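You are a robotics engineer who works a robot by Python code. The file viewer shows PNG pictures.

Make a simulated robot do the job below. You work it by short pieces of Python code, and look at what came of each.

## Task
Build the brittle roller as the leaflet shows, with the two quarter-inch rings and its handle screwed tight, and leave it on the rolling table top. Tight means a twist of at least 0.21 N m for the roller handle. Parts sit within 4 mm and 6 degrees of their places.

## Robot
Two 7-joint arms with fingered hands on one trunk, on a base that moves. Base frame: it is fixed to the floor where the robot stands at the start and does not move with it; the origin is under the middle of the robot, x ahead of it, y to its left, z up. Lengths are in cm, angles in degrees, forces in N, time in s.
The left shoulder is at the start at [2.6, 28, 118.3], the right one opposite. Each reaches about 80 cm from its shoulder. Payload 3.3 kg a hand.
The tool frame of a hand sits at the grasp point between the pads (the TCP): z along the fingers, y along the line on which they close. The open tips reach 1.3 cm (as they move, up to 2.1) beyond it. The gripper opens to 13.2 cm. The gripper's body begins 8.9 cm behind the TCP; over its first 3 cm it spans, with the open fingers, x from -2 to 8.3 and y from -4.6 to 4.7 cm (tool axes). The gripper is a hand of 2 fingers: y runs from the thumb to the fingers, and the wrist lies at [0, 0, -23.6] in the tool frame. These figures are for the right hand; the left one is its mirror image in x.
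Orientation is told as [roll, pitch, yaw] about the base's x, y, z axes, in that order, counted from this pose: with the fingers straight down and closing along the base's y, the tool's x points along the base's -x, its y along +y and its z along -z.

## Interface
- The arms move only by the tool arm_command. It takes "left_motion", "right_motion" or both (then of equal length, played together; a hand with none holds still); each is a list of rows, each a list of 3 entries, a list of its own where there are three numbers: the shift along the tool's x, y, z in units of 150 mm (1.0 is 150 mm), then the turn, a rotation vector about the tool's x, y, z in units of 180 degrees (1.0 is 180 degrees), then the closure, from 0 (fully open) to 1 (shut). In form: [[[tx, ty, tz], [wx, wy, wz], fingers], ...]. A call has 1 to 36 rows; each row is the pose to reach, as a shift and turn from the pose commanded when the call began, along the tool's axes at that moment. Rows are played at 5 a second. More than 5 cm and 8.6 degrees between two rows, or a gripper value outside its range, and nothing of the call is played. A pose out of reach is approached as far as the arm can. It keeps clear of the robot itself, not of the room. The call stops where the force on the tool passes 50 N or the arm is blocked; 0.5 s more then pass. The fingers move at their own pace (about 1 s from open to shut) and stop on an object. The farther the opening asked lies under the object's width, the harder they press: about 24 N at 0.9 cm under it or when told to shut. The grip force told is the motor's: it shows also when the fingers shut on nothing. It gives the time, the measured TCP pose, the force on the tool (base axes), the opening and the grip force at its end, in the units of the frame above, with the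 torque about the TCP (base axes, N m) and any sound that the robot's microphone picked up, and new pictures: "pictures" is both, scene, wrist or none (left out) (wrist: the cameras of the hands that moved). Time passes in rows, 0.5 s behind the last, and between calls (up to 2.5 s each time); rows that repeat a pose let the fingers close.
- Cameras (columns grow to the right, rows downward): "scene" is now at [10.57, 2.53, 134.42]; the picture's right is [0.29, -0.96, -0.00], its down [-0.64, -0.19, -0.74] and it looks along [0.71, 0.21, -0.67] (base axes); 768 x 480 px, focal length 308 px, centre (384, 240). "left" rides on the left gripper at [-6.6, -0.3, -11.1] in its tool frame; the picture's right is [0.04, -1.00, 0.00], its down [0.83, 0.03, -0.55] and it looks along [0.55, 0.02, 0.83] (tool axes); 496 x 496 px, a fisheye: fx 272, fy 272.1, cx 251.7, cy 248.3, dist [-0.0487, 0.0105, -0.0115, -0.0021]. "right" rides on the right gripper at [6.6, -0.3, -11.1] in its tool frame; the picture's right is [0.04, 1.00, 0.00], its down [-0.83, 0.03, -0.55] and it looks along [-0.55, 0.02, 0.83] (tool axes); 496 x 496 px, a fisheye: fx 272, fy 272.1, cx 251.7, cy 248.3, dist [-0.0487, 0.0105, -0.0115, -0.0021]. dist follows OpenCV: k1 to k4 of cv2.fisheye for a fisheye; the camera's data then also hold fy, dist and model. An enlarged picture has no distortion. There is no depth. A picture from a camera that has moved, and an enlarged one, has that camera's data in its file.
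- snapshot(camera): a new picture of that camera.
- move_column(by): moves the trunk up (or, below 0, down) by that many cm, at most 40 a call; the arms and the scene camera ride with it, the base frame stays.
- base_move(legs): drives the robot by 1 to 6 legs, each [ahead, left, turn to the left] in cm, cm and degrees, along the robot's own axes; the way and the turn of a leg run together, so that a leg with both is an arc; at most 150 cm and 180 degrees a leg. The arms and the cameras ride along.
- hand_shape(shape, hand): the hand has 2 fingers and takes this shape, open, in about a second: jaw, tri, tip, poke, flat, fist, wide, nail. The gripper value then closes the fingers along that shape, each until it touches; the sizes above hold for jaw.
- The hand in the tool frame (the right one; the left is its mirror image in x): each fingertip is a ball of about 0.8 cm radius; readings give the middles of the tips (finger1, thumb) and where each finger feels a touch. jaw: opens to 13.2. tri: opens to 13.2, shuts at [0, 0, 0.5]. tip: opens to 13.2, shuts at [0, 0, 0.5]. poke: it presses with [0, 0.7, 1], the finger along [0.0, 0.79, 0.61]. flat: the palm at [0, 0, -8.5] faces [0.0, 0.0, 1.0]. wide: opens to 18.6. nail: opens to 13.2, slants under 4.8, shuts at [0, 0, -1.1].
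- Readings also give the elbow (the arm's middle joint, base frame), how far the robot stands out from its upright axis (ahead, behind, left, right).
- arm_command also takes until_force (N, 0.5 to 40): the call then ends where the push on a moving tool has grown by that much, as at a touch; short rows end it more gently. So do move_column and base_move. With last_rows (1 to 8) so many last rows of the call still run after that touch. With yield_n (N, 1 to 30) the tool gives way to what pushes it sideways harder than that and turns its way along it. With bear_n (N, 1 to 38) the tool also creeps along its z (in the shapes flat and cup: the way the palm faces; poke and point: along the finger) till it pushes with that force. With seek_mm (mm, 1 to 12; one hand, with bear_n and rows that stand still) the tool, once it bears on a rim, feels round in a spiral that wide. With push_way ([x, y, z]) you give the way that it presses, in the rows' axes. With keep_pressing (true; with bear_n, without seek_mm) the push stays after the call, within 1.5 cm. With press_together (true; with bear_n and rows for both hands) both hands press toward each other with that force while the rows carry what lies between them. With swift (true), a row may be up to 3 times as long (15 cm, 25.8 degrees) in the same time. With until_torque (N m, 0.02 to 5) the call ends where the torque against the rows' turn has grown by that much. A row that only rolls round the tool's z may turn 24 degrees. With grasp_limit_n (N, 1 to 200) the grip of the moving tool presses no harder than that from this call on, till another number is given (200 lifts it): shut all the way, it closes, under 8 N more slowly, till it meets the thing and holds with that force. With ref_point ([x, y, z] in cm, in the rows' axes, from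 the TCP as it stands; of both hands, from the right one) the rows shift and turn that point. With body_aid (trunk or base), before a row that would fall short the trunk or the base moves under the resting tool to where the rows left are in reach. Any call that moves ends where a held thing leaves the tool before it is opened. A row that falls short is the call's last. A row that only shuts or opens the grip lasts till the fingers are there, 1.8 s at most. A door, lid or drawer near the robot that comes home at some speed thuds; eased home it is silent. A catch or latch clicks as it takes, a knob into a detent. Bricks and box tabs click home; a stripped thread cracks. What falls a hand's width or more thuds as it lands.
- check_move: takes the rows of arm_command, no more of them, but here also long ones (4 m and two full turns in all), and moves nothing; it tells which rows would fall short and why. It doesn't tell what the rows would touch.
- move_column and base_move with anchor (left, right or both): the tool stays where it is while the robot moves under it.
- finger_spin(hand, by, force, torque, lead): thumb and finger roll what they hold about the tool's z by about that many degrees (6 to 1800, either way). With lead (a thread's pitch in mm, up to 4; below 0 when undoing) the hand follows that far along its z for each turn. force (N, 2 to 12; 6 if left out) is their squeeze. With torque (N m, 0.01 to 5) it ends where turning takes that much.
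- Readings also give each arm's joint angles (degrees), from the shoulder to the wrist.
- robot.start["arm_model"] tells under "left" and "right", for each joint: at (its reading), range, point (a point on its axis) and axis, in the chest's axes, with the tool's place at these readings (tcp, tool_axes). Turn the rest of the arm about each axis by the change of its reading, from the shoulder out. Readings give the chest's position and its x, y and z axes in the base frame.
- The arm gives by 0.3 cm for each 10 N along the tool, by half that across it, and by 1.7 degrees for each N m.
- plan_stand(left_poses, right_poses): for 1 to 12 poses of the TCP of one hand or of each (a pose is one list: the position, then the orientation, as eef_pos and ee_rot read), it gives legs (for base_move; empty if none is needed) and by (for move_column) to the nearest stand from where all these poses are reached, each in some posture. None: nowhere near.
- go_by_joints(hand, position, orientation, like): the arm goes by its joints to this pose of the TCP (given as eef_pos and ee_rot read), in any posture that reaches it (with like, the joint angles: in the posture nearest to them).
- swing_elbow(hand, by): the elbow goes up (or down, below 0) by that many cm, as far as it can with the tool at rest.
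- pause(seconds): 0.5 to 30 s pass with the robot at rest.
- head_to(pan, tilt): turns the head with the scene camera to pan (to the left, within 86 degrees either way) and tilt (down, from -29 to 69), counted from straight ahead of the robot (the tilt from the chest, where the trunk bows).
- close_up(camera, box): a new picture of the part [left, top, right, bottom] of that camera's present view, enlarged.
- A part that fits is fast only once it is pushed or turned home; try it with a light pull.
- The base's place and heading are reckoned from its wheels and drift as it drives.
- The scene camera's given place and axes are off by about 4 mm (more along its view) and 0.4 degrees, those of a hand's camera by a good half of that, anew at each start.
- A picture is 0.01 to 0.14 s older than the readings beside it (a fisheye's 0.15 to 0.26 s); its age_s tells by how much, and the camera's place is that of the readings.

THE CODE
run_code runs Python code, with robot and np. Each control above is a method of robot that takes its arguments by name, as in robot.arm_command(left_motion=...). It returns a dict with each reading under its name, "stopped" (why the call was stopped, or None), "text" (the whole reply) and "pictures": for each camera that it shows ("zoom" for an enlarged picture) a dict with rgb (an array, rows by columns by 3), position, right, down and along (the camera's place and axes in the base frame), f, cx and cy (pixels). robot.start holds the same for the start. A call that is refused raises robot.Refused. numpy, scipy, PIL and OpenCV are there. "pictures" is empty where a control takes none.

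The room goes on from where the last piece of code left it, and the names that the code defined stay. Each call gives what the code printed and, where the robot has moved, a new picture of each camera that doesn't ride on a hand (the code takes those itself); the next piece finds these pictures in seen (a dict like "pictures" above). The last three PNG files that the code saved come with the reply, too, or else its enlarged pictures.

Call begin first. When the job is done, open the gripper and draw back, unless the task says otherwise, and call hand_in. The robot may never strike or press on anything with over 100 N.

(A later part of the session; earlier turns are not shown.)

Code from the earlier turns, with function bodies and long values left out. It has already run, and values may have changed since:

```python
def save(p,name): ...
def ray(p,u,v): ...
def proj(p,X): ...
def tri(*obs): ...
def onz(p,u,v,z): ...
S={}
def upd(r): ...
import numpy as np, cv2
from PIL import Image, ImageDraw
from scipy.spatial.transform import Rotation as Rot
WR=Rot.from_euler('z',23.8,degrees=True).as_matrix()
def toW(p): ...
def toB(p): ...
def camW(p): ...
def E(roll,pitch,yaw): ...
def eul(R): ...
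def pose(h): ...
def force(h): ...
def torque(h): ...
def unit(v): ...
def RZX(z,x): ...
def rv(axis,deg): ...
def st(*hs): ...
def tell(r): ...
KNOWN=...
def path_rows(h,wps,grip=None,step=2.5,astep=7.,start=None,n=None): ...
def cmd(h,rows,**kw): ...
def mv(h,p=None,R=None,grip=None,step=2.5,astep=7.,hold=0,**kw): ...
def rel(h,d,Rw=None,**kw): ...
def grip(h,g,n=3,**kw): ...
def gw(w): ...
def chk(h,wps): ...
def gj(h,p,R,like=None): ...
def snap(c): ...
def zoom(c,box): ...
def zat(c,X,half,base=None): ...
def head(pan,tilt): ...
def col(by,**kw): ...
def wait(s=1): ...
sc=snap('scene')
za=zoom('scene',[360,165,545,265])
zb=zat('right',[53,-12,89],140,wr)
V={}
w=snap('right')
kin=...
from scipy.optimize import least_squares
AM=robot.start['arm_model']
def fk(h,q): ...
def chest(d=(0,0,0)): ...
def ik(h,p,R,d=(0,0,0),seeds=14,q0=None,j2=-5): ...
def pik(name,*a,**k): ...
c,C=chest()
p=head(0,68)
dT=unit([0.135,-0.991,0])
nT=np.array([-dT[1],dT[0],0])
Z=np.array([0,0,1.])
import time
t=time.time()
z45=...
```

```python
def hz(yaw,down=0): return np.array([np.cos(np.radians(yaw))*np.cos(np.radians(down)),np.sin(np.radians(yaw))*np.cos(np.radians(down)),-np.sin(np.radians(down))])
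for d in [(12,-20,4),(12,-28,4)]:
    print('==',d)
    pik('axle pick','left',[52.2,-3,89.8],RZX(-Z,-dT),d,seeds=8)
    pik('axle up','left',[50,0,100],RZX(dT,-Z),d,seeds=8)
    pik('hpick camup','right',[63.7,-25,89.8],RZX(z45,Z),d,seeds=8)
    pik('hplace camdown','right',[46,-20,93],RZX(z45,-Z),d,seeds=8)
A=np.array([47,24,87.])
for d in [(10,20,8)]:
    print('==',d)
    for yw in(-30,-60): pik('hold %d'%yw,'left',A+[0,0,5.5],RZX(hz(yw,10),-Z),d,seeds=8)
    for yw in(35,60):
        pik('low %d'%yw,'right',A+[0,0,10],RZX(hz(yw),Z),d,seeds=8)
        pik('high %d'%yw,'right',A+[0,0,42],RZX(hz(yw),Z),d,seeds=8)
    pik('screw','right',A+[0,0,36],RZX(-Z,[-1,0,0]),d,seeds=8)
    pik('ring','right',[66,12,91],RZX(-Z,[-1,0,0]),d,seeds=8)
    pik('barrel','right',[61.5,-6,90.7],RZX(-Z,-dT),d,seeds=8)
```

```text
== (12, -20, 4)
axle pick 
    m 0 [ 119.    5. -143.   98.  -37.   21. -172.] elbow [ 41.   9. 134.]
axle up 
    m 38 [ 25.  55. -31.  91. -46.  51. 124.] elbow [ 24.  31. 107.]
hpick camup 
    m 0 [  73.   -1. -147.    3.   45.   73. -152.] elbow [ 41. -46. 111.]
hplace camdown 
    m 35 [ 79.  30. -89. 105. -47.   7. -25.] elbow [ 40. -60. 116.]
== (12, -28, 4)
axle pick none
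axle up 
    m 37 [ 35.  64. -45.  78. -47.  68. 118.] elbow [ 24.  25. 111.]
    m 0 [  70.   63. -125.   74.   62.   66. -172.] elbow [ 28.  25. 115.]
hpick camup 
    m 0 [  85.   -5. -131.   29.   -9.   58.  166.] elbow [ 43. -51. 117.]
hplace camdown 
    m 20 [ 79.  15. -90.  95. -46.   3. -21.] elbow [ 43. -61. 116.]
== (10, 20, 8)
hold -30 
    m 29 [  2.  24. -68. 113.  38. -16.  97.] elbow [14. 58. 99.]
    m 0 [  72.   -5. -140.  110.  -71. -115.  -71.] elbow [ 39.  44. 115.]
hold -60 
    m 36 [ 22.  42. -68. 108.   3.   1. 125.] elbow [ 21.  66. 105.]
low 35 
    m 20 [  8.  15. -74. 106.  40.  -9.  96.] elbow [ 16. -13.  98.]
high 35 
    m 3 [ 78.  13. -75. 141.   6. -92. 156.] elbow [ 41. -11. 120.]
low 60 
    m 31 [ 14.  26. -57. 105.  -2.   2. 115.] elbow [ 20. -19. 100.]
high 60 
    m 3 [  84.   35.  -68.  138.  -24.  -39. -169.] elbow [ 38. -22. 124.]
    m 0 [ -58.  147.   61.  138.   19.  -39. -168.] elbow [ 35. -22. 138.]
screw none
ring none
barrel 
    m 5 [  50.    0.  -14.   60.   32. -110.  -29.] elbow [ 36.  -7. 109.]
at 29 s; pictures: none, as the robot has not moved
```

```python
kin2=r'''
def fkv(h,Q):
    m=AM[h]; N=len(Q); R=np.tile(np.eye(3),(N,1,1)); t=np.zeros((N,3)); P=[];Ax=[]
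    for i in range(7):
        a=unit(m['axis'][i]); p=np.array(m['point'][i]); P.append(R@p+t); Ax.append(R@a)
        Ri=Rot.from_rotvec(np.radians(Q[:,i]-m['at'][i])[:,None]*a).as_matrix()
        t=t+np.einsum('nij,nj->ni',R,p-Ri@p); R=R@Ri
    return R@np.array(m['tcp'])+t, R@np.array(m['tool_axes']).T, np.stack(P,1), np.stack(Ax,1)
def ik(h,p,R,d=(0,0,0),seeds=120,j2=-5,yaw=0):
    c,C=chest(d); C=rv([0,0,1],yaw)@C; pl=C.T@(np.array(p,float)-c); Rl=C.T@R
    rg=np.array(AM[h]['range'],float); rg[1,0]=j2; rg[0,0]=-40; rs=np.random.RandomState(0)
    Q=rs.uniform(rg[:,0],rg[:,1],(seeds,7)); mid=rg.mean(1); half=(rg[:,1]-rg[:,0])/2
    for it in range(60):
        a,b,P,Ax=fkv(h,Q)
        e=np.concatenate([pl-a,25*Rot.from_matrix(Rl@b.transpose(0,2,1)).as_rotvec()],1)
        J=np.concatenate([np.cross(Ax,a[:,None]-P),25*Ax],2).transpose(0,2,1)
        Ji=J.transpose(0,2,1)@np.linalg.inv(J@J.transpose(0,2,1)+(9 if it<30 else 1)*np.eye(6))
        dq=np.degrees(np.einsum('nij,nj->ni',Ji,e))
        if it<48:
            g=-8*((Q-mid)/half)**5; dq+=g-np.einsum('nij,nj->ni',Ji@J,g)
        dq*=np.minimum(1,25/np.abs(dq).max(1))[:,None]
        Q=np.clip(Q+dq,rg[:,0],rg[:,1])
    ok=np.linalg.norm(e,axis=1)<0.15; mg=np.minimum(Q-rg[:,0],rg[:,1]-Q).min(1); out=[]
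    for i in np.argsort(-mg):
        if ok[i] and not any(np.abs(Q[i]-o[1]).max()<45 for o in out): out.append((mg[i],Q[i],C@P[i,3]+c))
    return out
'''
exec(kin2)
t=time.time()
def lean(a): return unit(-Z*np.cos(np.radians(a))+nT*np.sin(np.radians(a)))
for d in [(8,-10,4),(8,-20,4),(4,-20,4)]:
    print('==',d)
    for a in(0,25): pik('axle pick %d'%a,'left',[52.2,-3,89.8],RZX(lean(a),-dT),d)
A=np.array([47,24,87.])
for d in [(12,30,10),(12,30,18)]:
    print('==',d)
    for yw in(-60,): pik('hold %d'%yw,'left',A+[0,0,5.5],RZX(hz(yw,10),-Z),d)
    for yw in(45,):
        pik('low %d'%yw,'right',A+[0,0,10],RZX(hz(yw,20),Z),d)
        pik('high %d'%yw,'right',A+[0,0,42],RZX(hz(yw),Z),d)
    pik('screw','right',A+[0,0,36],RZX(-Z,[-1,0,0]),d)
    pik('ring','right',[66,12,91],RZX(hz(0,70),[-1,0,0]),d)
    pik('barrel','right',[61.5,-6,90.7],RZX(lean(20),-dT),d)
print(time.time()-t)
```

```text
== (8, -10, 4)
axle pick 0 none
axle pick 25 
    m 5 [  39.    0.  -57.   98.   27. -110.   37.] elbow [ 29.  16. 100.]
== (8, -20, 4)
axle pick 0 
    m 7 [  98.   13. -106.   76.  -77.    9.  161.] elbow [ 39.  12. 124.]
axle pick 25 
    m 5 [  25.    4.  -30.  112.   -0. -110.   37.] elbow [24.  9. 96.]
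    m 4 [ 107.   12. -123.  108.  -62.  -19. -168.] elbow [ 39.  12. 129.]
    m 2 [  38.   15.  -56.  110.   45. -113.   18.] elbow [ 29.  14. 100.]
== (4, -20, 4)
axle pick 0 
    m 6 [  96.    5. -108.   55.  -78.   14.  148.] elbow [ 36.   8. 124.]
axle pick 25 
    m 9 [  33.    6.  -38.  101.   24. -106.   21.] elbow [24. 10. 99.]
== (12, 30, 10)
hold -60 
    m 31 [ 30.  26. -87.  99.  18.  -7. 123.] elbow [ 27.  69. 104.]
    m 19 [  3.  14. -42.  99. -19.  -7. 101.] elbow [ 17.  63. 100.]
low 45 
    m 16 [  52.   43. -119.  128.   47.  -33.  125.] elbow [ 31. -16. 112.]
    m 15 [-13.  19. -20. 129. -27. -32. 110.] elbow [ 10.  -6. 101.]
    m 15 [ 13.  44. -66. 129.  14. -31. 118.] elbow [ 20. -16. 106.]
high 45 none
screw 
    m 1 [ 148.   -4. -117.   82.  -68.   60.   85.] elbow [ 31.   7. 151.]
ring 
    m 20 [  86.   15. -102.   67.  -64.  -16.   51.] elbow [ 43.  -3. 125.]
    m 4 [ 46.  -1.  -7.  65. -68. -88. -15.] elbow [ 37.   3. 109.]
    m 1 [ 36.  -4. -12.  78. -12. -93. -65.] elbow [ 33.   5. 106.]
barrel 
    m 25 [ 82.  50. -95.  86. -59. -14. 115.] elbow [ 35. -18. 124.]
    m 13 [  34.    8.   -5.   83.   69. -102.  -73.] elbow [ 32.  -2. 105.]
    m 6 [ 28.   1.  13.  92.  16. -99. -36.] elbow [ 30.   1. 103.]
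== (12, 30, 18)
hold -60 
    m 24 [ 23.  19. -85.  78.  18.   9. 122.] elbow [ 25.  65. 110.]
    m 13 [  3.   8. -38.  77. -22.   8.  90.] elbow [ 17.  61. 107.]
low 45 
    m 33 [ 27.  42. -93. 111.  32. -18. 123.] elbow [ 24. -15. 115.]
    m 31 [ -9.  28. -38. 112.  -6. -15. 105.] elbow [ 12. -10. 110.]
    m 0 [  60.   26. -147.  108.   69.  -30.  138.] elbow [ 36.  -9. 120.]
high 45 none
screw 
    m 5 [ 133.    0. -107.   91.  -72.   41.   92.] elbow [ 37.   5. 155.]
ring 
    m 18 [ 66.  13. -77.  52. -59. -34.  24.] elbow [ 41.  -2. 124.]
    m 11 [ 43.   6. -27.  58. -45. -69. -23.] elbow [ 35.   0. 116.]
    m 3 [ 34.  -2. -17.  65.  -6. -77. -68.] elbow [ 32.   4. 113.]
barrel 
    m 36 [ 69.  45. -93.  75. -48. -16. 105.] elbow [ 35. -17. 127.]
    m 22 [ 46.  41. -48.  71. -62. -34.  85.] elbow [ 32. -15. 121.]
    m 21 [ 29.  16.  12.  70. -63. -72.  41.] elbow [ 29.  -6. 113.]
2.430316209793091
at 29 s; pictures: none, as the robot has not moved
```

```python
for d in [(10,-14,0),(10,-18,0),(10,-18,-6)]:
    print('==',d)
    for a in(0,20):
        zz=unit(-dT+lean(a))
        pik('hpick camup %d'%a,'right',[63.7,-25,89.8],RZX(zz,-dT),d)
    pik('hplace camdown','right',[46.5,-20,93],RZX(hz(70,45),-Z),d)
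    for a in(0,10,25): pik('axle pick %d'%a,'left',[52.2,-3,89.8],RZX(lean(a),-dT),d)
for d in [(12,34,8),(12,34,16),(12,34,22)]:
    print('==',d)
    pik('hold','left',A+[0,0,5.5],RZX(hz(-65,15),-Z),d)
    pik('low','right',A+[0,0,10],RZX(hz(70,20),Z),d)
    pik('high ring','right',A+[0,0,32],RZX(hz(70,20),Z),d)
    pik('high','right',A+[0,0,41],RZX(hz(75),Z),d)
    pik('screw','right',A+[0,0,39],RZX(-Z,[-1,0,0]),d)
```

```text
== (10, -14, 0)
hpick camup 0 
    m 13 [  90.    8. -125.   26.  -34.   70.  137.] elbow [ 41. -43. 116.]
    m 4 [ 72.  -1.  47.  11. -40. -93.  21.] elbow [ 41. -44. 110.]
    m 3 [  82.    8. -144.   15.   40.   76. -159.] elbow [ 41. -44. 111.]
hpick camup 20 
    m 34 [ 84.  29. -93.  62. -44.  30. 117.] elbow [ 39. -53. 114.]
    m 2 [ 69.  17. -34.  38. -82.  -6.  80.] elbow [ 39. -49. 109.]
hplace camdown 
    m 19 [ 66.  41. -64. 125. -62. -16.   1.] elbow [ 34. -59. 109.]
axle pick 0 
    m 2 [ 103.    5. -105.   77.  -79.   14.  170.] elbow [ 41.  14. 123.]
axle pick 10 
    m 2 [ 116.    2. -123.   95.  -58.   12. -170.] elbow [ 40.  13. 129.]
axle pick 25 
    m 6 [ 113.    1. -118.  108.  -68.  -11. -157.] elbow [ 40.  12. 128.]
== (10, -18, 0)
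hpick camup 0 
    m 8 [  89.    3. -124.   25.  -32.   68.  142.] elbow [ 42. -45. 115.]
    m 1 [  83.    4. -146.   17.   37.   72. -159.] elbow [ 41. -46. 112.]
    m 0 [ 73.  -5.  44.  10. -38. -89.  22.] elbow [ 41. -45. 111.]
hpick camup 20 
    m 29 [ 83.  24. -92.  61. -43.  26. 119.] elbow [ 40. -55. 114.]
    m 9 [ 70.  15. -45.  44. -75.   0.  89.] elbow [ 40. -51. 109.]
hplace camdown 
    m 22 [ 70.  33. -69. 122. -61. -20.   4.] elbow [ 37. -60. 110.]
axle pick 0 
    m 3 [ 104.   12. -107.   84.  -77.   14.  169.] elbow [ 41.  14. 124.]
axle pick 10 none
axle pick 25 
    m 12 [ 114.    9. -120.  114.  -66.  -13. -160.] elbow [ 40.  12. 128.]
== (10, -18, -6)
hpick camup 0 
    m 10 [  97.    5. -121.   30.  -42.   68.  138.] elbow [ 42. -46. 113.]
    m 2 [ 79.  -3.  47.   8. -50. -93.  37.] elbow [ 41. -46. 108.]
    m 1 [  88.    4. -146.   14.   50.   77. -143.] elbow [ 41. -46. 108.]
hpick camup 20 
    m 31 [ 90.  26. -90.  66. -48.  27. 124.] elbow [ 40. -56. 111.]
    m 1 [ 74.  15. -39.  48. -83.  -4.  95.] elbow [ 40. -52. 106.]
hplace camdown 
    m 19 [ 82.  33. -69. 125. -65. -12.  16.] elbow [ 38. -59. 109.]
    m 0 [ 136.   16. -147.  127.    6.   -8.   28.] elbow [ 35. -52. 130.]
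axle pick 0 
    m 3 [ 113.   11. -107.   84.  -80.   22.  169.] elbow [ 40.  13. 122.]
axle pick 10 
    m 0 [ 127.    9. -125.  102.  -57.   19. -172.] elbow [ 37.  13. 128.]
axle pick 25 
    m 12 [ 125.   10. -118.  116.  -66.   -3. -160.] elbow [ 38.  13. 127.]
== (12, 34, 8)
hold 
    m 27 [ 39.  22. -89. 101.   9. -16. 130.] elbow [ 31.  70. 104.]
low 
    m 26 [  7.  37. -13. 118. -57.  -2. 130.] elbow [ 19. -11. 103.]
    m 24 [ 33.  60. -63. 120. -17.   4. 140.] elbow [ 24. -18. 112.]
    m 24 [  74.   59. -121.  120.   12.    4.  147.] elbow [ 30. -18. 120.]
high ring none
high none
screw 
    m 2 [ 158.   -3. -128.   80.  -65.   71.   77.] elbow [ 28.  10. 152.]
== (12, 34, 16)
hold 
    m 21 [ 29.  16. -83.  82.   8.  -1. 122.] elbow [ 28.  68. 109.]
low 
    m 40 [ 10.  44. -37. 104. -35.   8. 119.] elbow [ 20. -13. 112.]
    m 39 [ 37.  55. -83. 105.  -3.  11. 133.] elbow [ 26. -16. 119.]
high ring 
    m 4 [ 29.  48. -14. 136. -60.  -1. 168.] elbow [ 26. -15. 118.]
    m 4 [ 60.  68. -64. 136. -26.  -0. 168.] elbow [ 26. -20. 128.]
    m 3 [ 102.   68. -118.  136.   -5.    0.  169.] elbow [ 28. -20. 135.]
high 
    m 9 [ 24.  41.  -1. 132. -54.  14. 163.] elbow [ 25. -13. 115.]
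    m 6 [ 44.  68. -47. 133. -13.  15. 166.] elbow [ 24. -20. 126.]
    m 4 [ 82.  73. -95. 133.   5.  15. 168.] elbow [ 26. -21. 132.]
screw 
    m 10 [ 143.    5. -113.   93.  -69.   50.   87.] elbow [ 33.   6. 156.]
== (12, 34, 22)
hold 
    m 14 [ 25.   9. -83.  63.   9.  12. 121.] elbow [ 26.  64. 114.]
low 
    m 51 [ 23.  46. -66.  91. -13.  18. 121.] elbow [ 24. -13. 120.]
    m 30 [  4.  28. -19.  86. -54.   8.  98.] elbow [ 18.  -6. 114.]
    m 8 [  62.   38. -139.   88.   41.   12.  151.] elbow [ 34. -10. 126.]
high ring 
    m 14 [ 17.  43. -13. 130. -59.  -2. 151.] elbow [ 23. -13. 120.]
    m 13 [ 44.  65. -60. 131. -23.  -0. 155.] elbow [ 25. -19. 130.]
    m 13 [  96.   63. -129.  131.    8.    0.  158.] elbow [ 30. -19. 139.]
high 
    m 17 [ 14.  37.  -2. 127. -55.  15. 149.] elbow [ 22. -11. 118.]
    m 16 [ 35.  66. -50. 128. -11.  18. 154.] elbow [ 24. -19. 129.]
    m 15 [ 71.  70. -97. 128.  10.  18. 157.] elbow [ 26. -20. 135.]
screw 
    m 12 [ 134.    7. -110.  100.  -68.   39.   93.] elbow [ 37.   5. 159.]
at 29 s; pictures: none, as the robot has not moved
```

```python
def drive(du,dv,**kw):
    a=np.radians(S['robot x, y, heading'][2]-24.2)
    r=upd(robot.base_move(legs=[[du*np.cos(a)+dv*np.sin(a),-du*np.sin(a)+dv*np.cos(a),0]],**kw)); tell(r)
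    print('base',toW(S['robot x, y, heading'][:2]+[0]),S['robot x, y, heading'][2]); return r
drive(10,-17)
sc=head(0,50)
st()
za=zat('scene',[57,-14,89],70,sc); save(za,'a.png')
w=snap('left'); save(w,'b.png')
```

```text
base [  9.79 -17.25   0.  ] 23.7
left p [ 55.77  16.07 110.62] x [-1.0, 0.003, -0.0] z [-0.0, -0.002, -1.0] F [ 0.54 -0.02 -0.3 ] T [0.02 0.02 0.01] w 13.18 gf 0.0 q [138.8, 16.0, -143.4, 63.4, -83.2, 55.1, -151.5]
right p [ 53.89 -41.39 107.91] x [-1.0, 0.003, 0.002] z [-0.002, 0.0, -1.0] F [ 0.61  0.39 -0.2 ] T [ 0.01 -0.03 -0.03] w 13.11 gf 0.0 q [138.3, 15.4, -130.1, 80.1, -75.3, 47.7, 54.7]
at 32 s; pictures: scene, a.png, b.png
```

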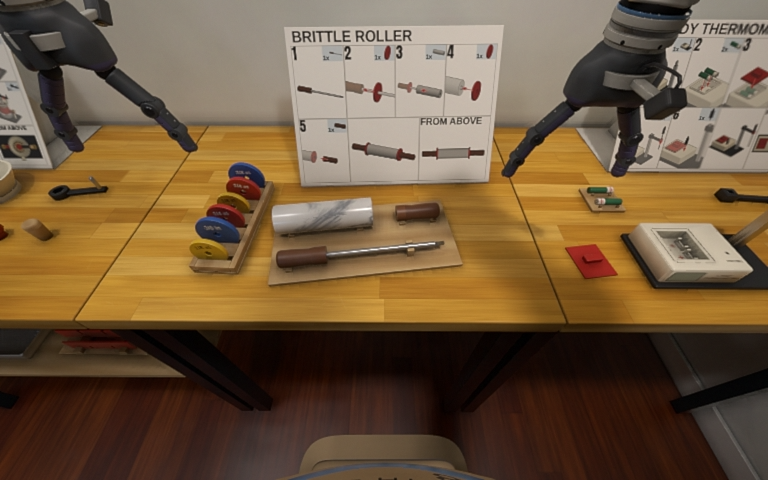

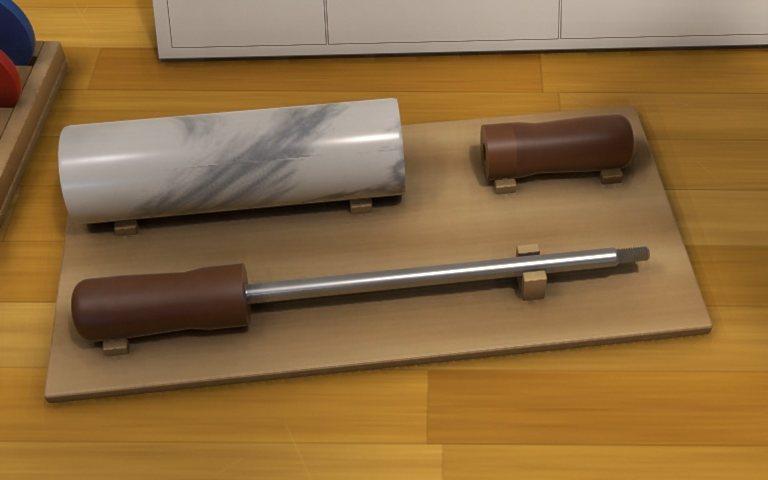

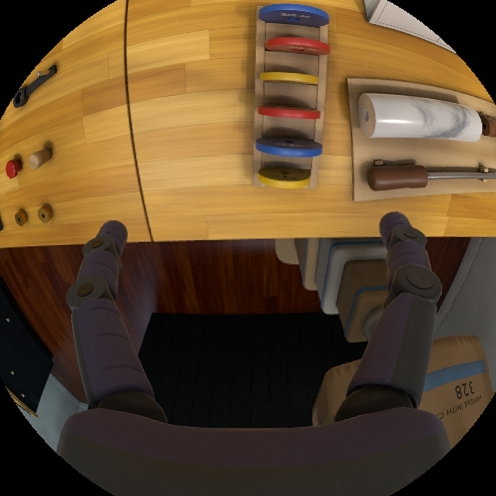

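```python
V['rk1']=zoom('left',[190,0,390,200]); save(V['rk1'],'a.png')
V['rk2']=zoom('scene',[150,155,330,280]); save(V['rk2'],'b.png')
V['h2']=zoom('scene',[380,187,460,237]); save(V['h2'],'c.png')
```

```text
at 32 s; pictures: a.png, b.png, c.png
```

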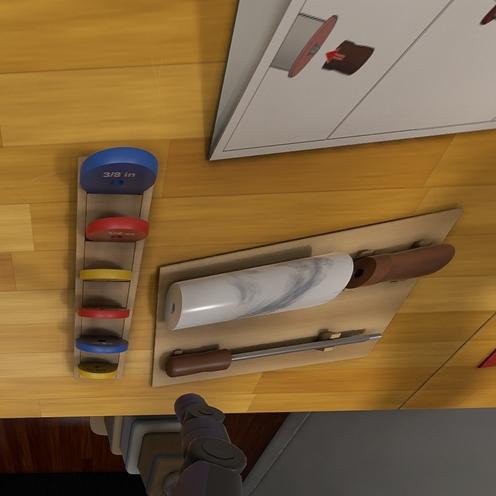

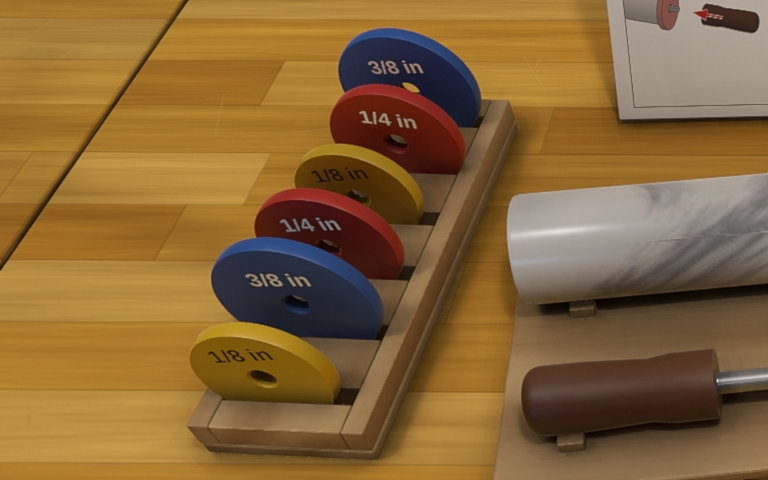

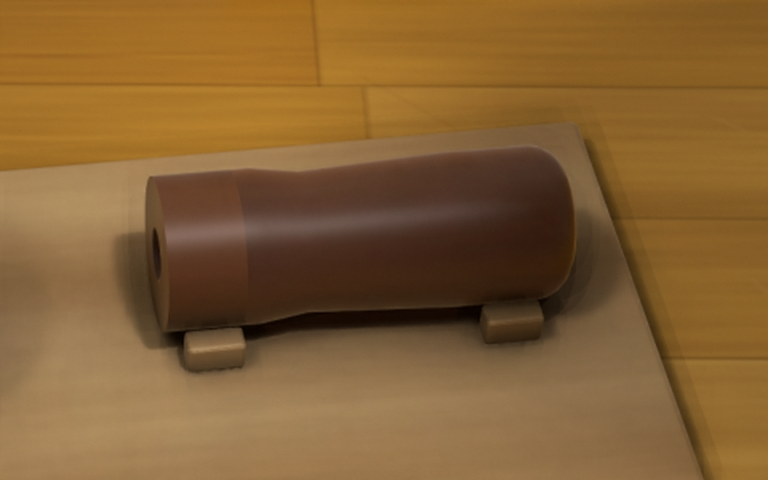

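```python
f=onz(V['h2'],156,253,89.75); b=onz(V['h2'],535,224,89.75); print(f,b,unit(b-f))
def lathe(p,o,ax,prof,col=(0,255,0),img=None,rings=()):
    im=(p['rgb'] if img is None else img).copy(); ax=unit(ax); o=np.array(o,float)
    for sgn in(1,-1):
        pts=[]
        for s,r in prof:
            c=o+ax*s; v=np.array(p['position'])-c; vp=v-ax*(v@ax); D=np.linalg.norm(vp); e1=vp/D; e2=np.cross(ax,e1)
            k=min(r/D,1); pts.append(c+r*(k*e1+sgn*np.sqrt(1-k*k)*e2))
        cv2.polylines(im,[np.round(proj(p,pts)*16).astype(np.int32)],False,col,1,cv2.LINE_AA,4)
    e1=unit(np.cross(ax,[0.3,0.5,0.81])); e2=np.cross(ax,e1); a=np.linspace(0,2*np.pi,60)[:,None]
    for s,r in rings:
        cv2.polylines(im,[np.round(proj(p,o+ax*s+r*(np.cos(a)*e1+np.sin(a)*e2))*16).astype(np.int32)],False,col,1,cv2.LINE_AA,4)
    return im
def sv(im,n): Image.fromarray(im).save(n)
HP=[(0,1.6),(1.8,1.6),(2.9,1.45),(6.3,1.6),(8.0,1.55),(8.6,1.25),(8.9,0.8)]
hd=unit(b-f); hf=f
hn=np.cross(Z,hd)
ln=unit(-Z*np.cos(np.radians(10))+hn*np.sin(np.radians(10)))
Rh=RZX(unit(-hd+ln),-hd); gp=hf+hd*5.3-0.4*Rh[:,2]
print(Rh,gp)
chk('right',[(gp-7*Rh[:,2]+[0,0,2],Rh),(gp,Rh)])
```

```text
[ 62.95 -19.55  89.75] [ 63.8  -27.45  89.75] [ 0.11 -0.99  0.  ]
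[[-0.2   0.98  0.05]
 [ 0.69  0.1   0.72]
 [ 0.7   0.17 -0.7 ]] [ 63.5  -25.11  90.03]
every row is in reach
right fingertips at the last pose, as now bent (base frame): [[84.3, -2.6, 90.9], [71.7, -9.9, 88.4]]
at 32 s; pictures: scene
```

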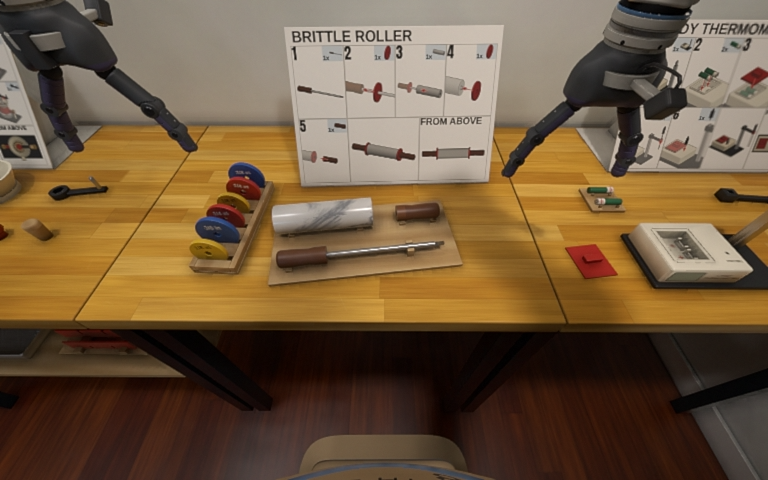

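```python
KNOWN|={'left_mean force','right_mean force',"right joints allow a turn about the tool's z of","left joints allow a turn about the tool's z of"}
def fine(h,p,R,tol=0.06,n=3,**kw):
    for i in range(n):
        a,b=pose(h)
        if np.linalg.norm(a-p)<tol and np.degrees(Rot.from_matrix(b.T@R).magnitude())<0.3: break
        mv(h,p,R,hold=1,**kw)
mv('right',gp-7*Rh[:,2]+[0,0,1],Rh,grip=gw(5.4),astep=6)
wait(0.5); st('right')
w=snap('right'); V['h3']=zat('right',hf+hd*4.5,65,w)
sv(lathe(V['h3'],hf,hd,HP,rings=[(0,1.6)]),'a.png'); save(w,'b.png')
```

```text
right p [ 63.1  -30.22  95.79] x [-0.203, 0.693, 0.692] z [0.049, 0.713, -0.699] F [ 0.2   0.46 -0.9 ] T [-0.02 -0.01  0.03] w 5.4 gf 0.0 q [91.0, 25.2, -85.3, 51.9, -66.6, 35.1, 113.8]
at 37 s; pictures: scene, a.png, b.png
```

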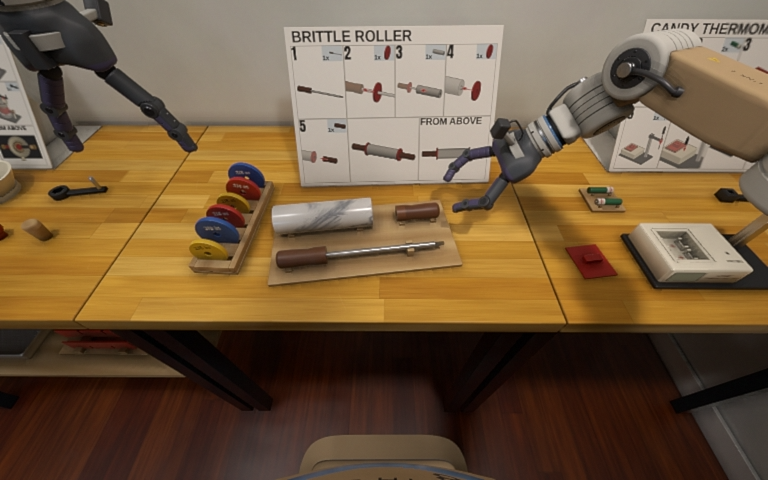

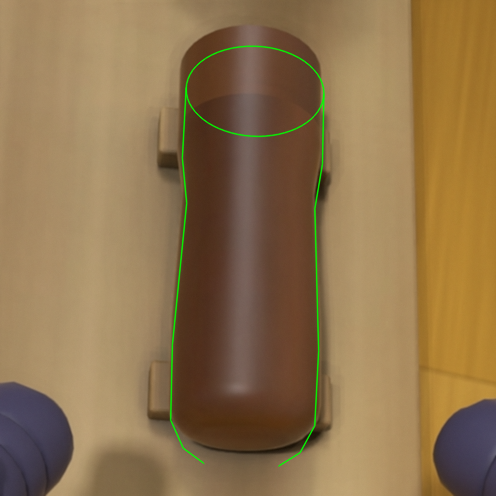

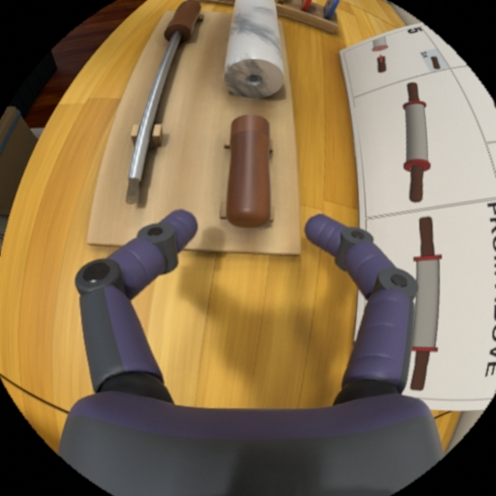

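```python
f,e=tri((V['h2'],156,253),(V['h3'],250,72)); print(f,e)
o,d=ray(V['h3'],246,385); 
b=onz(V['h3'],246,385,f[2]); f3=onz(V['h3'],250,72,f[2]); print(f3,b,unit(b-f3))
hf=f3; hd=unit(b-f3)
sv(lathe(V['h3'],hf,hd,HP,rings=[(0,1.6)]),'a.png')
gp=hf+hd*5.3-0.4*Rh[:,2]; print(gp)
mv('right',gp-2*Rh[:,2],Rh,step=1.2,until_force=6); fine('right',gp-2*Rh[:,2],Rh); st('right')
w=snap('right'); V['h4']=zat('right',hf+hd*4.5,105,w); sv(lathe(V['h4'],hf,hd,HP,rings=[(0,1.6)]),'b.png')
sv(lathe(zat('scene',gp,30),hf,hd,HP,rings=[(0,1.6)]),'c.png')
```

```text
[ 62.66 -19.46  90.18] [0.11 0.11]
[ 62.73 -19.34  90.18] [ 63.69 -26.77  90.18] [ 0.13 -0.99  0.  ]
[ 63.39 -24.89  90.46]
right p [ 63.26 -26.22  91.91] x [-0.2, 0.688, 0.697] z [0.044, 0.717, -0.696] F [-0.19  0.3  -0.3 ] T [-0.02 -0.   -0.01] w 5.4 gf 0.1 q [85.7, 20.0, -84.4, 49.1, -62.0, 31.7, 114.4]
at 41 s; pictures: scene, a.png, b.png, c.png
```

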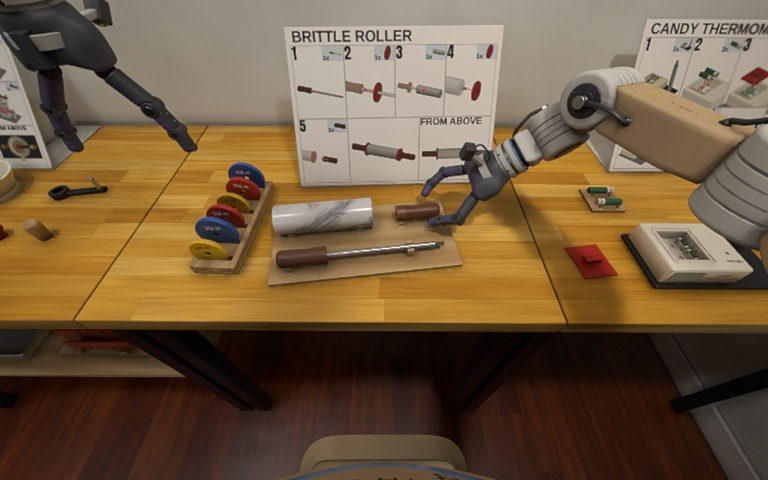

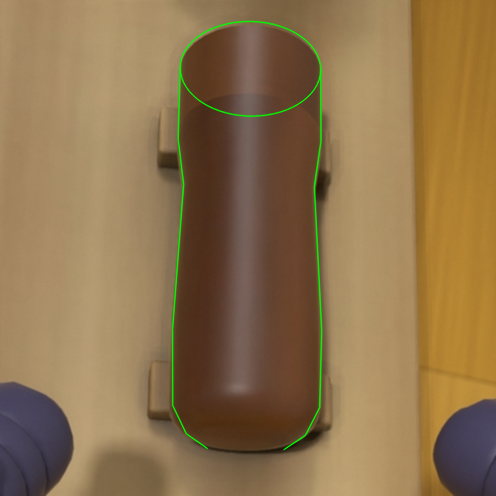

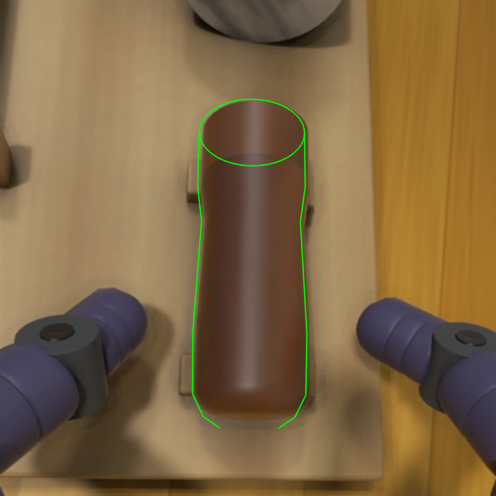

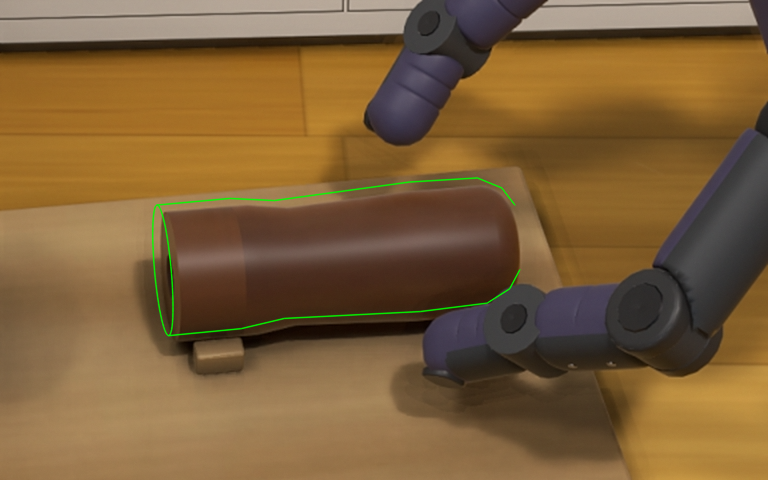

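```python
gp=gp+[0.03,0,-0.2]
mv('right',gp,Rh,step=0.7,until_force=4); fine('right',gp,Rh); st('right')
r=grip('right',gw(3.6),n=2); r=grip('right',gw(1.8),n=4); print(r['text'])
w=snap('right'); save(zat('right',gp,110,w),'a.png')
rel('right',[0,0,4],step=1); st('right')
w=snap('right'); V['h5']=zat('right',pose('right')[0],110,w); save(V['h5'],'b.png')
```

```text
STOPPED: stopped in row 4 (right hand): the force on the tool changed by as much as was asked; the commanded pose now lies on the row's line, as far along as the tool got
  > right_touch: [-, [-0.56, -3.88, 1.53]]
  > stopped in row 4 (right hand): the force on the tool changed by as much as was asked; the commanded pose now lies on the row's line, as far along as the tool got
  > right_touch: [-, [-0.46, -3.77, 1.29]]
  > right_touch: [-, [-0.46, -3.78, 1.41]]
  > right_touch: [-, [-0.48, -3.93, 1.3]]
right p [ 63.49 -25.13  90.72] x [-0.194, 0.689, 0.698] z [0.044, 0.717, -0.695] F [-4.26 -9.16 36.8 ] T [-0.07  1.44  0.35] w 5.4 gf 0.1 q [84.9, 16.0, -86.3, 43.5, -60.5, 33.0, 113.6]
  > right_touch: [-, [-0.48, -2.54, 1.3]]
  > right_touch: [[0.09, 1.7, 0.34], [-0.3, -1.79, 0.72]]
time_s: 48.2
left_eef_pos: [54.3, 27.84, 110.59]
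left_ee_rot: [0.0, 0.0, 23.7]
left_contact_force: [-0.7, -0.4, 0.3]
left_mean force: [-0.09, 0.35, -0.06]
left_ft_torque: [-0.02, 0.01, 0.03]
left_grip_width: 13.18
left_grasp_force: 0.1
left_shape: jaw
left_fingertips: [[-0.05, 7.5, 0.54], [-0.01, -7.51, 0.53]]
left_joint angles: [138.2, 15.5, -144.0, 62.5, -83.0, 55.7, -151.9]
left_elbow: [33.83, 19.68, 137.45]
right_eef_pos: [77.87, -6.23, 90.27]
right_ee_rot: [14.8, 44.3, -49.9]
right_contact_force: [-6.8, -6.5, 29.2]
right_mean force: [-5.52, -7.77, 31.08]
right_ft_torque: [-0.24, 0.66, 0.05]
right_grip_width: 3.3
right_grasp_force: 23.9
right_shape: jaw
right_fingertips: [[0.09, 2.08, 0.3], [-0.06, -1.98, 0.13]]
right_touch: [[0.09, 1.7, 0.34], [-0.3, -1.79, 0.72]]
right_joint angles: [83.9, 16.5, -85.3, 45.0, -59.6, 31.3, 113.8]
right_elbow: [67.68, -39.06, 114.77]
right joints allow a turn about the tool's z of: [90.0, -340.0]
trunk travel left (down, up): [-46.4, 29.7]
robot x, y, heading: [25.8, -21.05, 23.7]
stands out: [59.6, 29.4, 41.6, 40.1]
chest position: [26.37, -20.72, 118.29]
chest axes: [[0.915, 0.4023, -0.0297], [-0.4025, 0.9154, -0.0001], [0.0272, 0.012, 0.9996]]
head pan, tilt: [0.0, 50.1]
  > right_touch: [[0.07, 1.67, 0.36], [0.02, -1.52, 0.34]]
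right p [ 63.61 -24.63  92.87] x [-0.208, 0.699, 0.685] z [0.074, 0.709, -0.701] F [ 0.58  0.07 -0.5 ] T [-0.   -0.01 -0.01] w 2.83 gf 10.8 q [85.7, 19.2, -81.2, 51.6, -62.2, 26.6, 116.6]
at 49 s; pictures: scene, a.png, b.png
```

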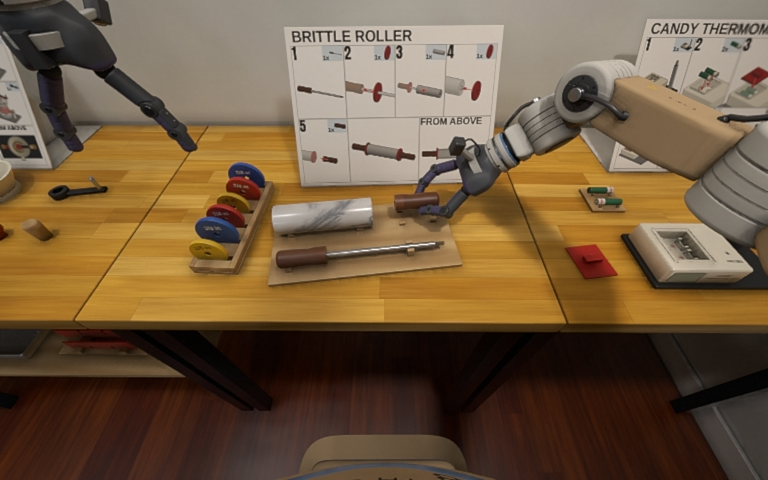

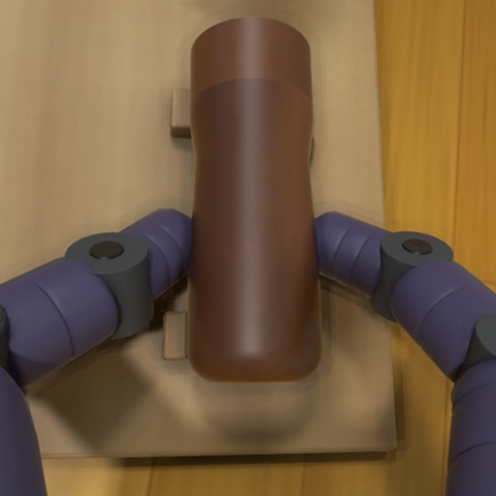

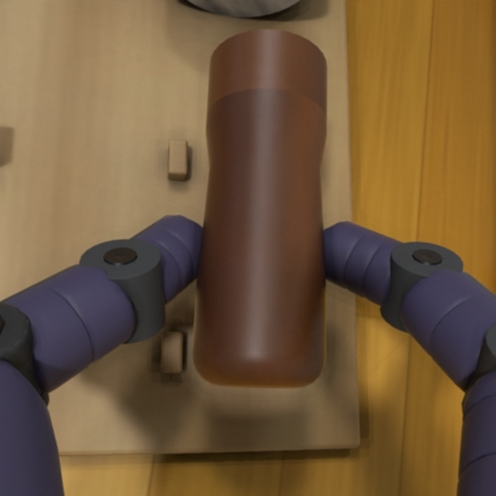

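```python
KNOWN|={'left_touch','right_touch'}
def fine(h,p,R,tol=0.06,n=3,**kw):
    for i in range(n):
        a,b=pose(h)
        if np.linalg.norm(a-p)<tol and np.degrees(Rot.from_matrix(b.T@R).magnitude())<0.3: break
        if S.get('stopped'): print('fine skipped after a stop'); break
        kw.setdefault('until_force',3)
        mv(h,p,R,hold=1,**kw)
def tips(h):
    p,R=pose(h); return np.array([p+R@np.array(t) for t in S[h+'_fingertips']])
def marks(p,X,r=0.8,img=None,col=(0,255,255)):
    im=(p['rgb'] if img is None else img).copy()
    for x in np.atleast_2d(X):
        u,v=proj(p,x)[0]; rr=r*p['f']/((x-p['position'])@p['along'])
        cv2.circle(im,(int(u*16),int(v*16)),int(rr*16),col,1,cv2.LINE_AA,4)
    return im
rel('right',[0,0,3],step=1); wait(0.5); st('right'); print(S['right_fingertips'],S['right_touch'])
s1=zat('scene',pose('right')[0]+[0,1,0],32); sv(marks(s1,tips('right')),'a.png')
w=snap('right'); w1=zat('right',pose('right')[0]+[0,1,0],110,w); sv(marks(w1,tips('right')),'b.png')
```

```text
right p [ 63.69 -24.59  95.92] x [-0.208, 0.699, 0.685] z [0.074, 0.709, -0.701] F [-0.24 -0.55 -0.3 ] T [-0.04 -0.04  0.  ] w 2.87 gf 10.4 q [89.0, 19.3, -80.0, 52.2, -65.3, 27.1, 118.1]
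[[-0.03, 2.09, 0.45], [-0.05, -2.09, 0.44]] [[0.16, 1.6, 0.39], [-0.02, -1.5, 0.44]]
at 51 s; pictures: scene, a.png, b.png
```

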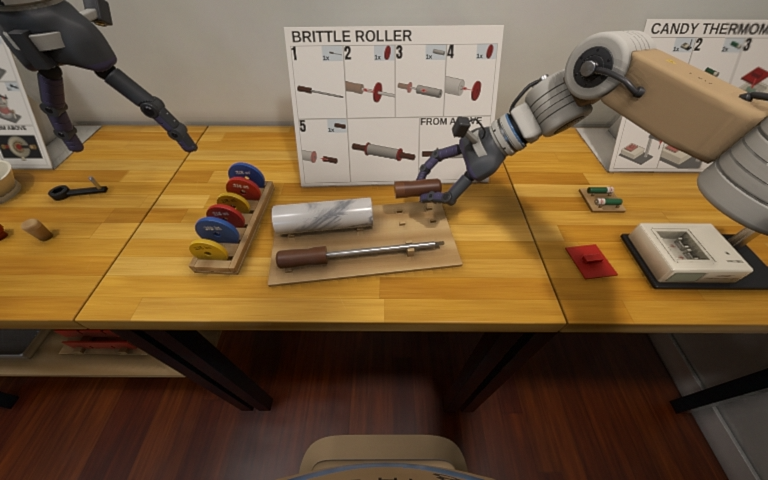

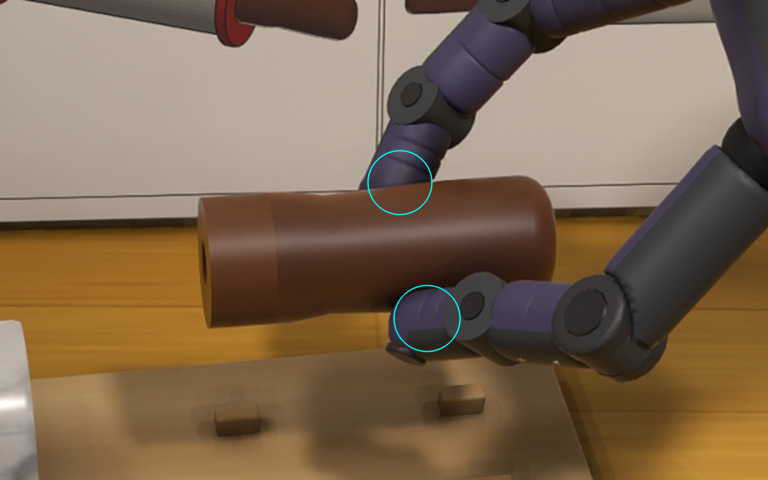

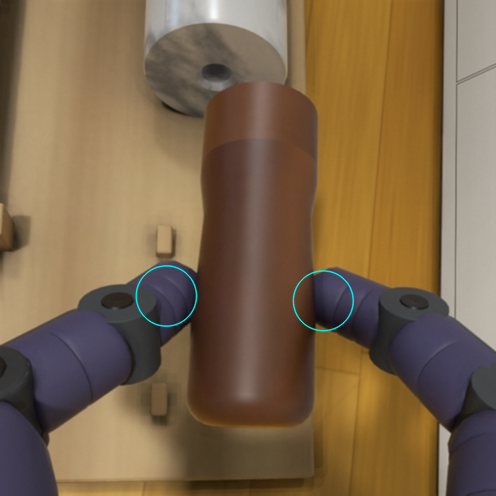

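```python
fitsrc=r'''
from scipy.ndimage import map_coordinates, gaussian_filter
def sil_pts(p,o,ax,prof,rings,ds=0.25):
    ax=unit(ax); C=np.array(p['position']); out=[];tan=[]
    for (s0,r0),(s1,r1) in zip(prof[:-1],prof[1:]):
        if r0 is None or r1 is None or s1-s0<0.2: continue
        n=max(1,int((s1-s0)/ds)); t=(np.arange(n)+0.5)/n; s=s0+(s1-s0)*t; r=r0+(r1-r0)*t; m=(r1-r0)/(s1-s0)
        v=C-o; h=v@ax; vp=v-ax*h; D=np.linalg.norm(vp); e1=vp/D; e2=np.cross(ax,e1)
        k=np.clip((r+m*(h-s))/D,-.99,.99)
        for sg in(1,-1):
            e=k[:,None]*e1+sg*np.sqrt(1-k*k)[:,None]*e2
            out.append(o+s[:,None]*ax+r[:,None]*e); tan.append(ax+m*e)
    for rg in rings:
        s,r=rg[:2]; a0,a1=rg[2:4] if len(rg)>2 else(-180,180)
        v=C-o; vp=v-ax*(v@ax); e1=unit(vp); e2=np.cross(ax,e1)
        a=np.radians(np.linspace(a0,a1,max(4,int(abs(a1-a0)/9)),endpoint=False))[:,None]
        out.append(o+s*ax+r*(np.cos(a)*e1+np.sin(a)*e2)); tan.append(-np.sin(a)*e1+np.cos(a)*e2)
    return np.concatenate(out),np.concatenate(tan)
def fit(views,o,ax,ks=(10,6,3,3),scale=False,fixax=False,wprior=0.02):
    # views: list of (pic,prof,rings); ring=(s,r[,a0,a1]) angle 0 faces the camera
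    o=np.array(o,float); ax=unit(ax); sc=1.; ims=[gaussian_filter(v[0]['rgb'].astype(float)**0.6,(1.0,1.0,0)) for v in views]
    def scl(pr,k): return [(x[0],None if x[1] is None else x[1]*k)+tuple(x[2:]) for x in pr]
    for k in ks:
        T=[]
        for (p,prof,rings),im in zip(views,ims):
            X,t=sil_pts(p,o,ax,scl(prof,sc),scl(rings,sc)); uv=proj(p,X); d=proj(p,X+0.01*t)-uv; d/=np.linalg.norm(d,axis=1)[:,None]+1e-9; n=np.c_[-d[:,1],d[:,0]]
            ss=np.arange(-k-1,k+1.01,0.25); P=uv[:,None]+ss[None,:,None]*n[:,None]
            val=np.stack([map_coordinates(im[...,c],[P[...,1]-0.5,P[...,0]-0.5],order=1,mode='nearest') for c in range(3)],-1)
            g=np.linalg.norm(val[:,8:]-val[:,:-8],axis=2); s2=ss[4:-4]; j=(g*np.exp(-0.5*(s2/(1.5*k))**2)).argmax(1)
            H,Wd=im.shape[:2]; ok=(uv[:,0]>3)&(uv[:,0]<Wd-3)&(uv[:,1]>3)&(uv[:,1]<H-3)
            T.append((uv+s2[j][:,None]*n,n,ok*np.clip(g[np.arange(len(j)),j]/2.0,0,1)))
        e1=unit(np.cross(ax,[.3,.5,.81])); e2=np.cross(ax,e1)
        def un(x): return o+x[:3],unit(ax+(0 if fixax else 0.1)*(x[3]*e1+x[4]*e2)),sc*(1+0.1*x[5]*scale)
        def res(x):
            a,b,c=un(x); R=[wprior*x]
            for (p,prof,rings),(q,n,w) in zip(views,T):
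                R.append(((proj(p,sil_pts(p,a,b,scl(prof,c),scl(rings,c))[0])-q)*n).sum(1)*w)
            return np.concatenate(R)
        r=least_squares(res,np.zeros(6),loss='cauchy',f_scale=max(0.7,k/4)); o,ax,sc=un(r.x)
    print('fit o',o,'ax',ax.round(4).tolist(),'scale %.3f'%sc,'med res %.2f'%np.median(np.abs(r.fun[6:])))
    outs=[]
    for (p,prof,rings) in views:
        im=p['rgb'].copy()
        for u,v in proj(p,sil_pts(p,o,ax,scl(prof,sc),scl(rings,sc))[0]):
            if 0<=u<im.shape[1] and 0<=v<im.shape[0]: cv2.circle(im,(int((u-.5)*16),int((v-.5)*16)),14,(0,255,0),-1,cv2.LINE_AA,4)
        outs.append(im)
    return o,ax,outs
def side(*ims):
    H=max(i.shape[0] for i in ims); return np.concatenate([np.pad(i,((0,H-i.shape[0]),(0,4),(0,0))) for i in ims],1)
def intool(h,o,ax):
    p,R=pose(h); return R.T@(o-p),R.T@ax
'''
exec(fitsrc)
HP=[(0,1.6),(1.75,1.6),(3.0,1.45),(6.6,1.6),(7.8,1.56)]
f,e=tri((s1,204,263),(w1,261.5,121)); print(f,e)
o,ax,ims=fit([(s1,HP,[(0,1.6)]),(w1,HP,[(0,1.6,-80,80)])],f,hd,ks=(14,8,4,3))
sv(side(*ims),'a.png')
ho,ha=intool('right',o,ax); print(ho,ha,ho+ha*5.3)
```

```text
[ 63.48 -19.08  95.47] [0.12 0.12]
fit o [ 63.58 -19.18  95.27] ax [0.082, -0.9964, 0.0212] scale 1.000 med res 0.44
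[3.36 0.28 4.29] [-0.7  -0.01 -0.72] [-0.35  0.22  0.5 ]
at 51 s; pictures: a.png
```

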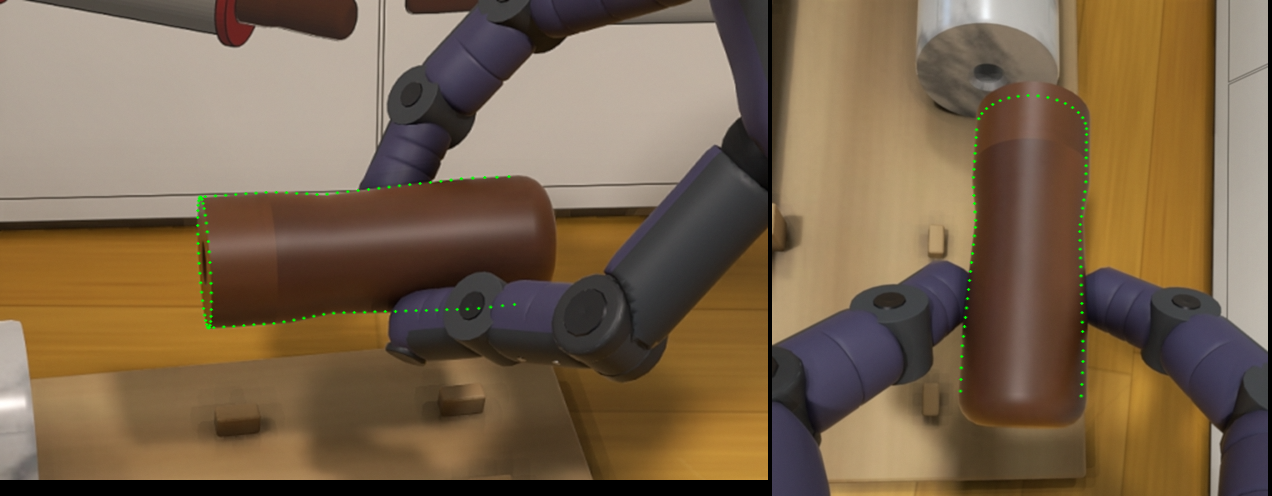

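```python
grip('right',1.0,n=3); st('right')
mv('right',[50,-22,103],step=2)
p,R=pose('right')
Rp=RZX(hz(75,46),-Z)
Rm=R@rv([0,0,1],-90)
chk('right',[(p,Rm),([46,-20,100],Rp)])
cmd('right',path_rows('right',[(p,Rm),([46,-20,100],Rp)],astep=7)); wait(.5); st('right')
s1=zat('scene',pose('right')[0]+[0,0,-1],45); w=snap('right'); w1=zat('right',pose('right')[0]+[0,0,-1],120,w)
sv(side(s1['rgb'],w1['rgb']),'a.png')
```

```text
right p [ 63.69 -24.59  95.91] x [-0.208, 0.699, 0.685] z [0.074, 0.709, -0.701] F [ 0.35 -0.7  -0.5 ] T [-0.01  0.04 -0.02] w 2.87 gf 10.7 q [89.0, 19.3, -80.0, 52.2, -65.3, 27.1, 118.1]
every row is in reach
right fingertips at the last pose, as now bent (base frame): [[58.0, -9.0, 99.6], [62.1, -8.5, 99.8]]
right p [ 46.06 -20.05 100.05] x [-0.186, -0.696, -0.693] z [0.173, 0.672, -0.721] F [-0.35  0.7  -0.1 ] T [0.02 0.01 0.01] w 2.95 gf 11.1 q [92.0, 36.4, -79.1, 124.7, -56.2, -4.0, 13.7]
at 60 s; pictures: scene, a.png
```

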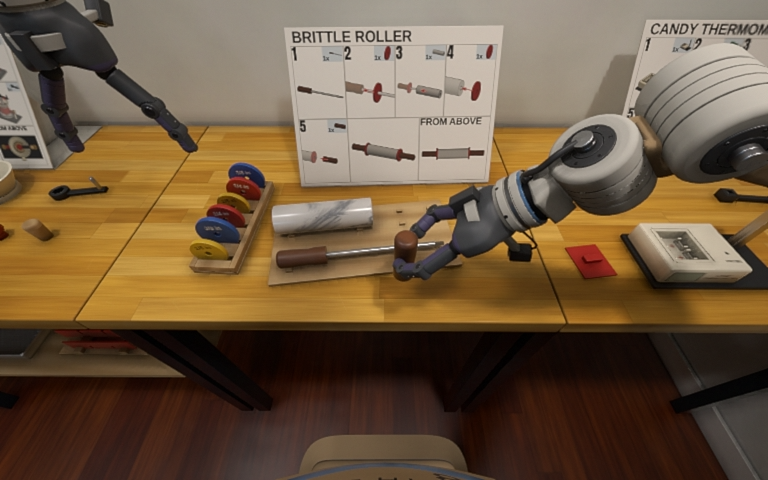

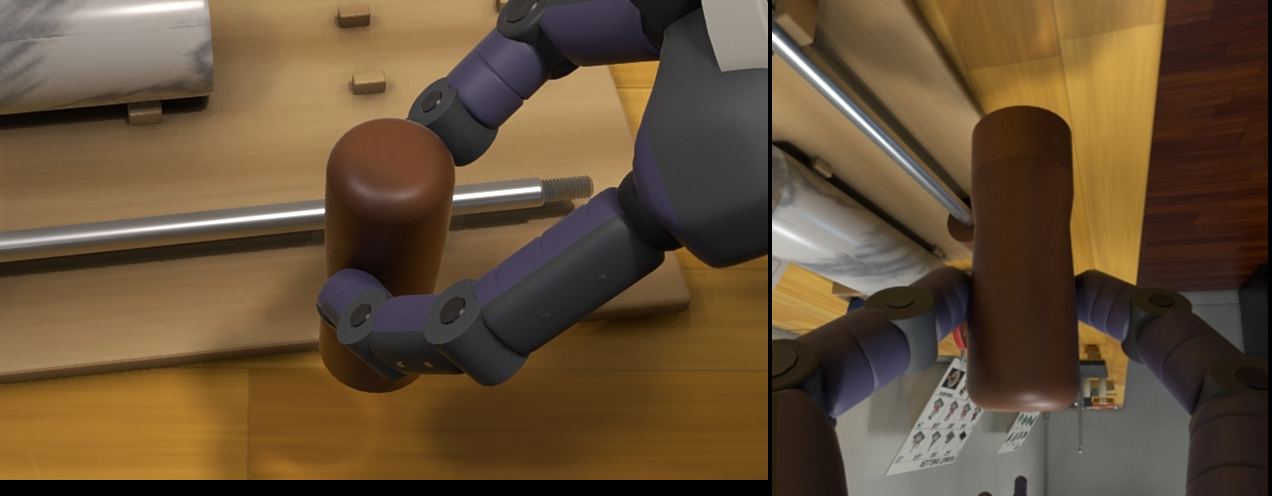

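```python
p,R=pose('right')
o,ax,ims=fit([(s1,HP,[(0,1.6,-80,80)]),(w1,HP,[(0,1.6,-80,80)])],p+R@ho,R@ha,ks=(20,14,8,4,3))
sv(side(*ims),'a.png'); print(intool('right',o,ax))
```

```text
fit o [ 46.08 -20.09  94.71] ax [-0.0285, 0.0016, 0.9996] scale 1.000 med res 0.62
(array([ 3.73, -0.06,  3.83]), array([-0.69,  0.03, -0.72]))
at 60 s; pictures: a.png
```

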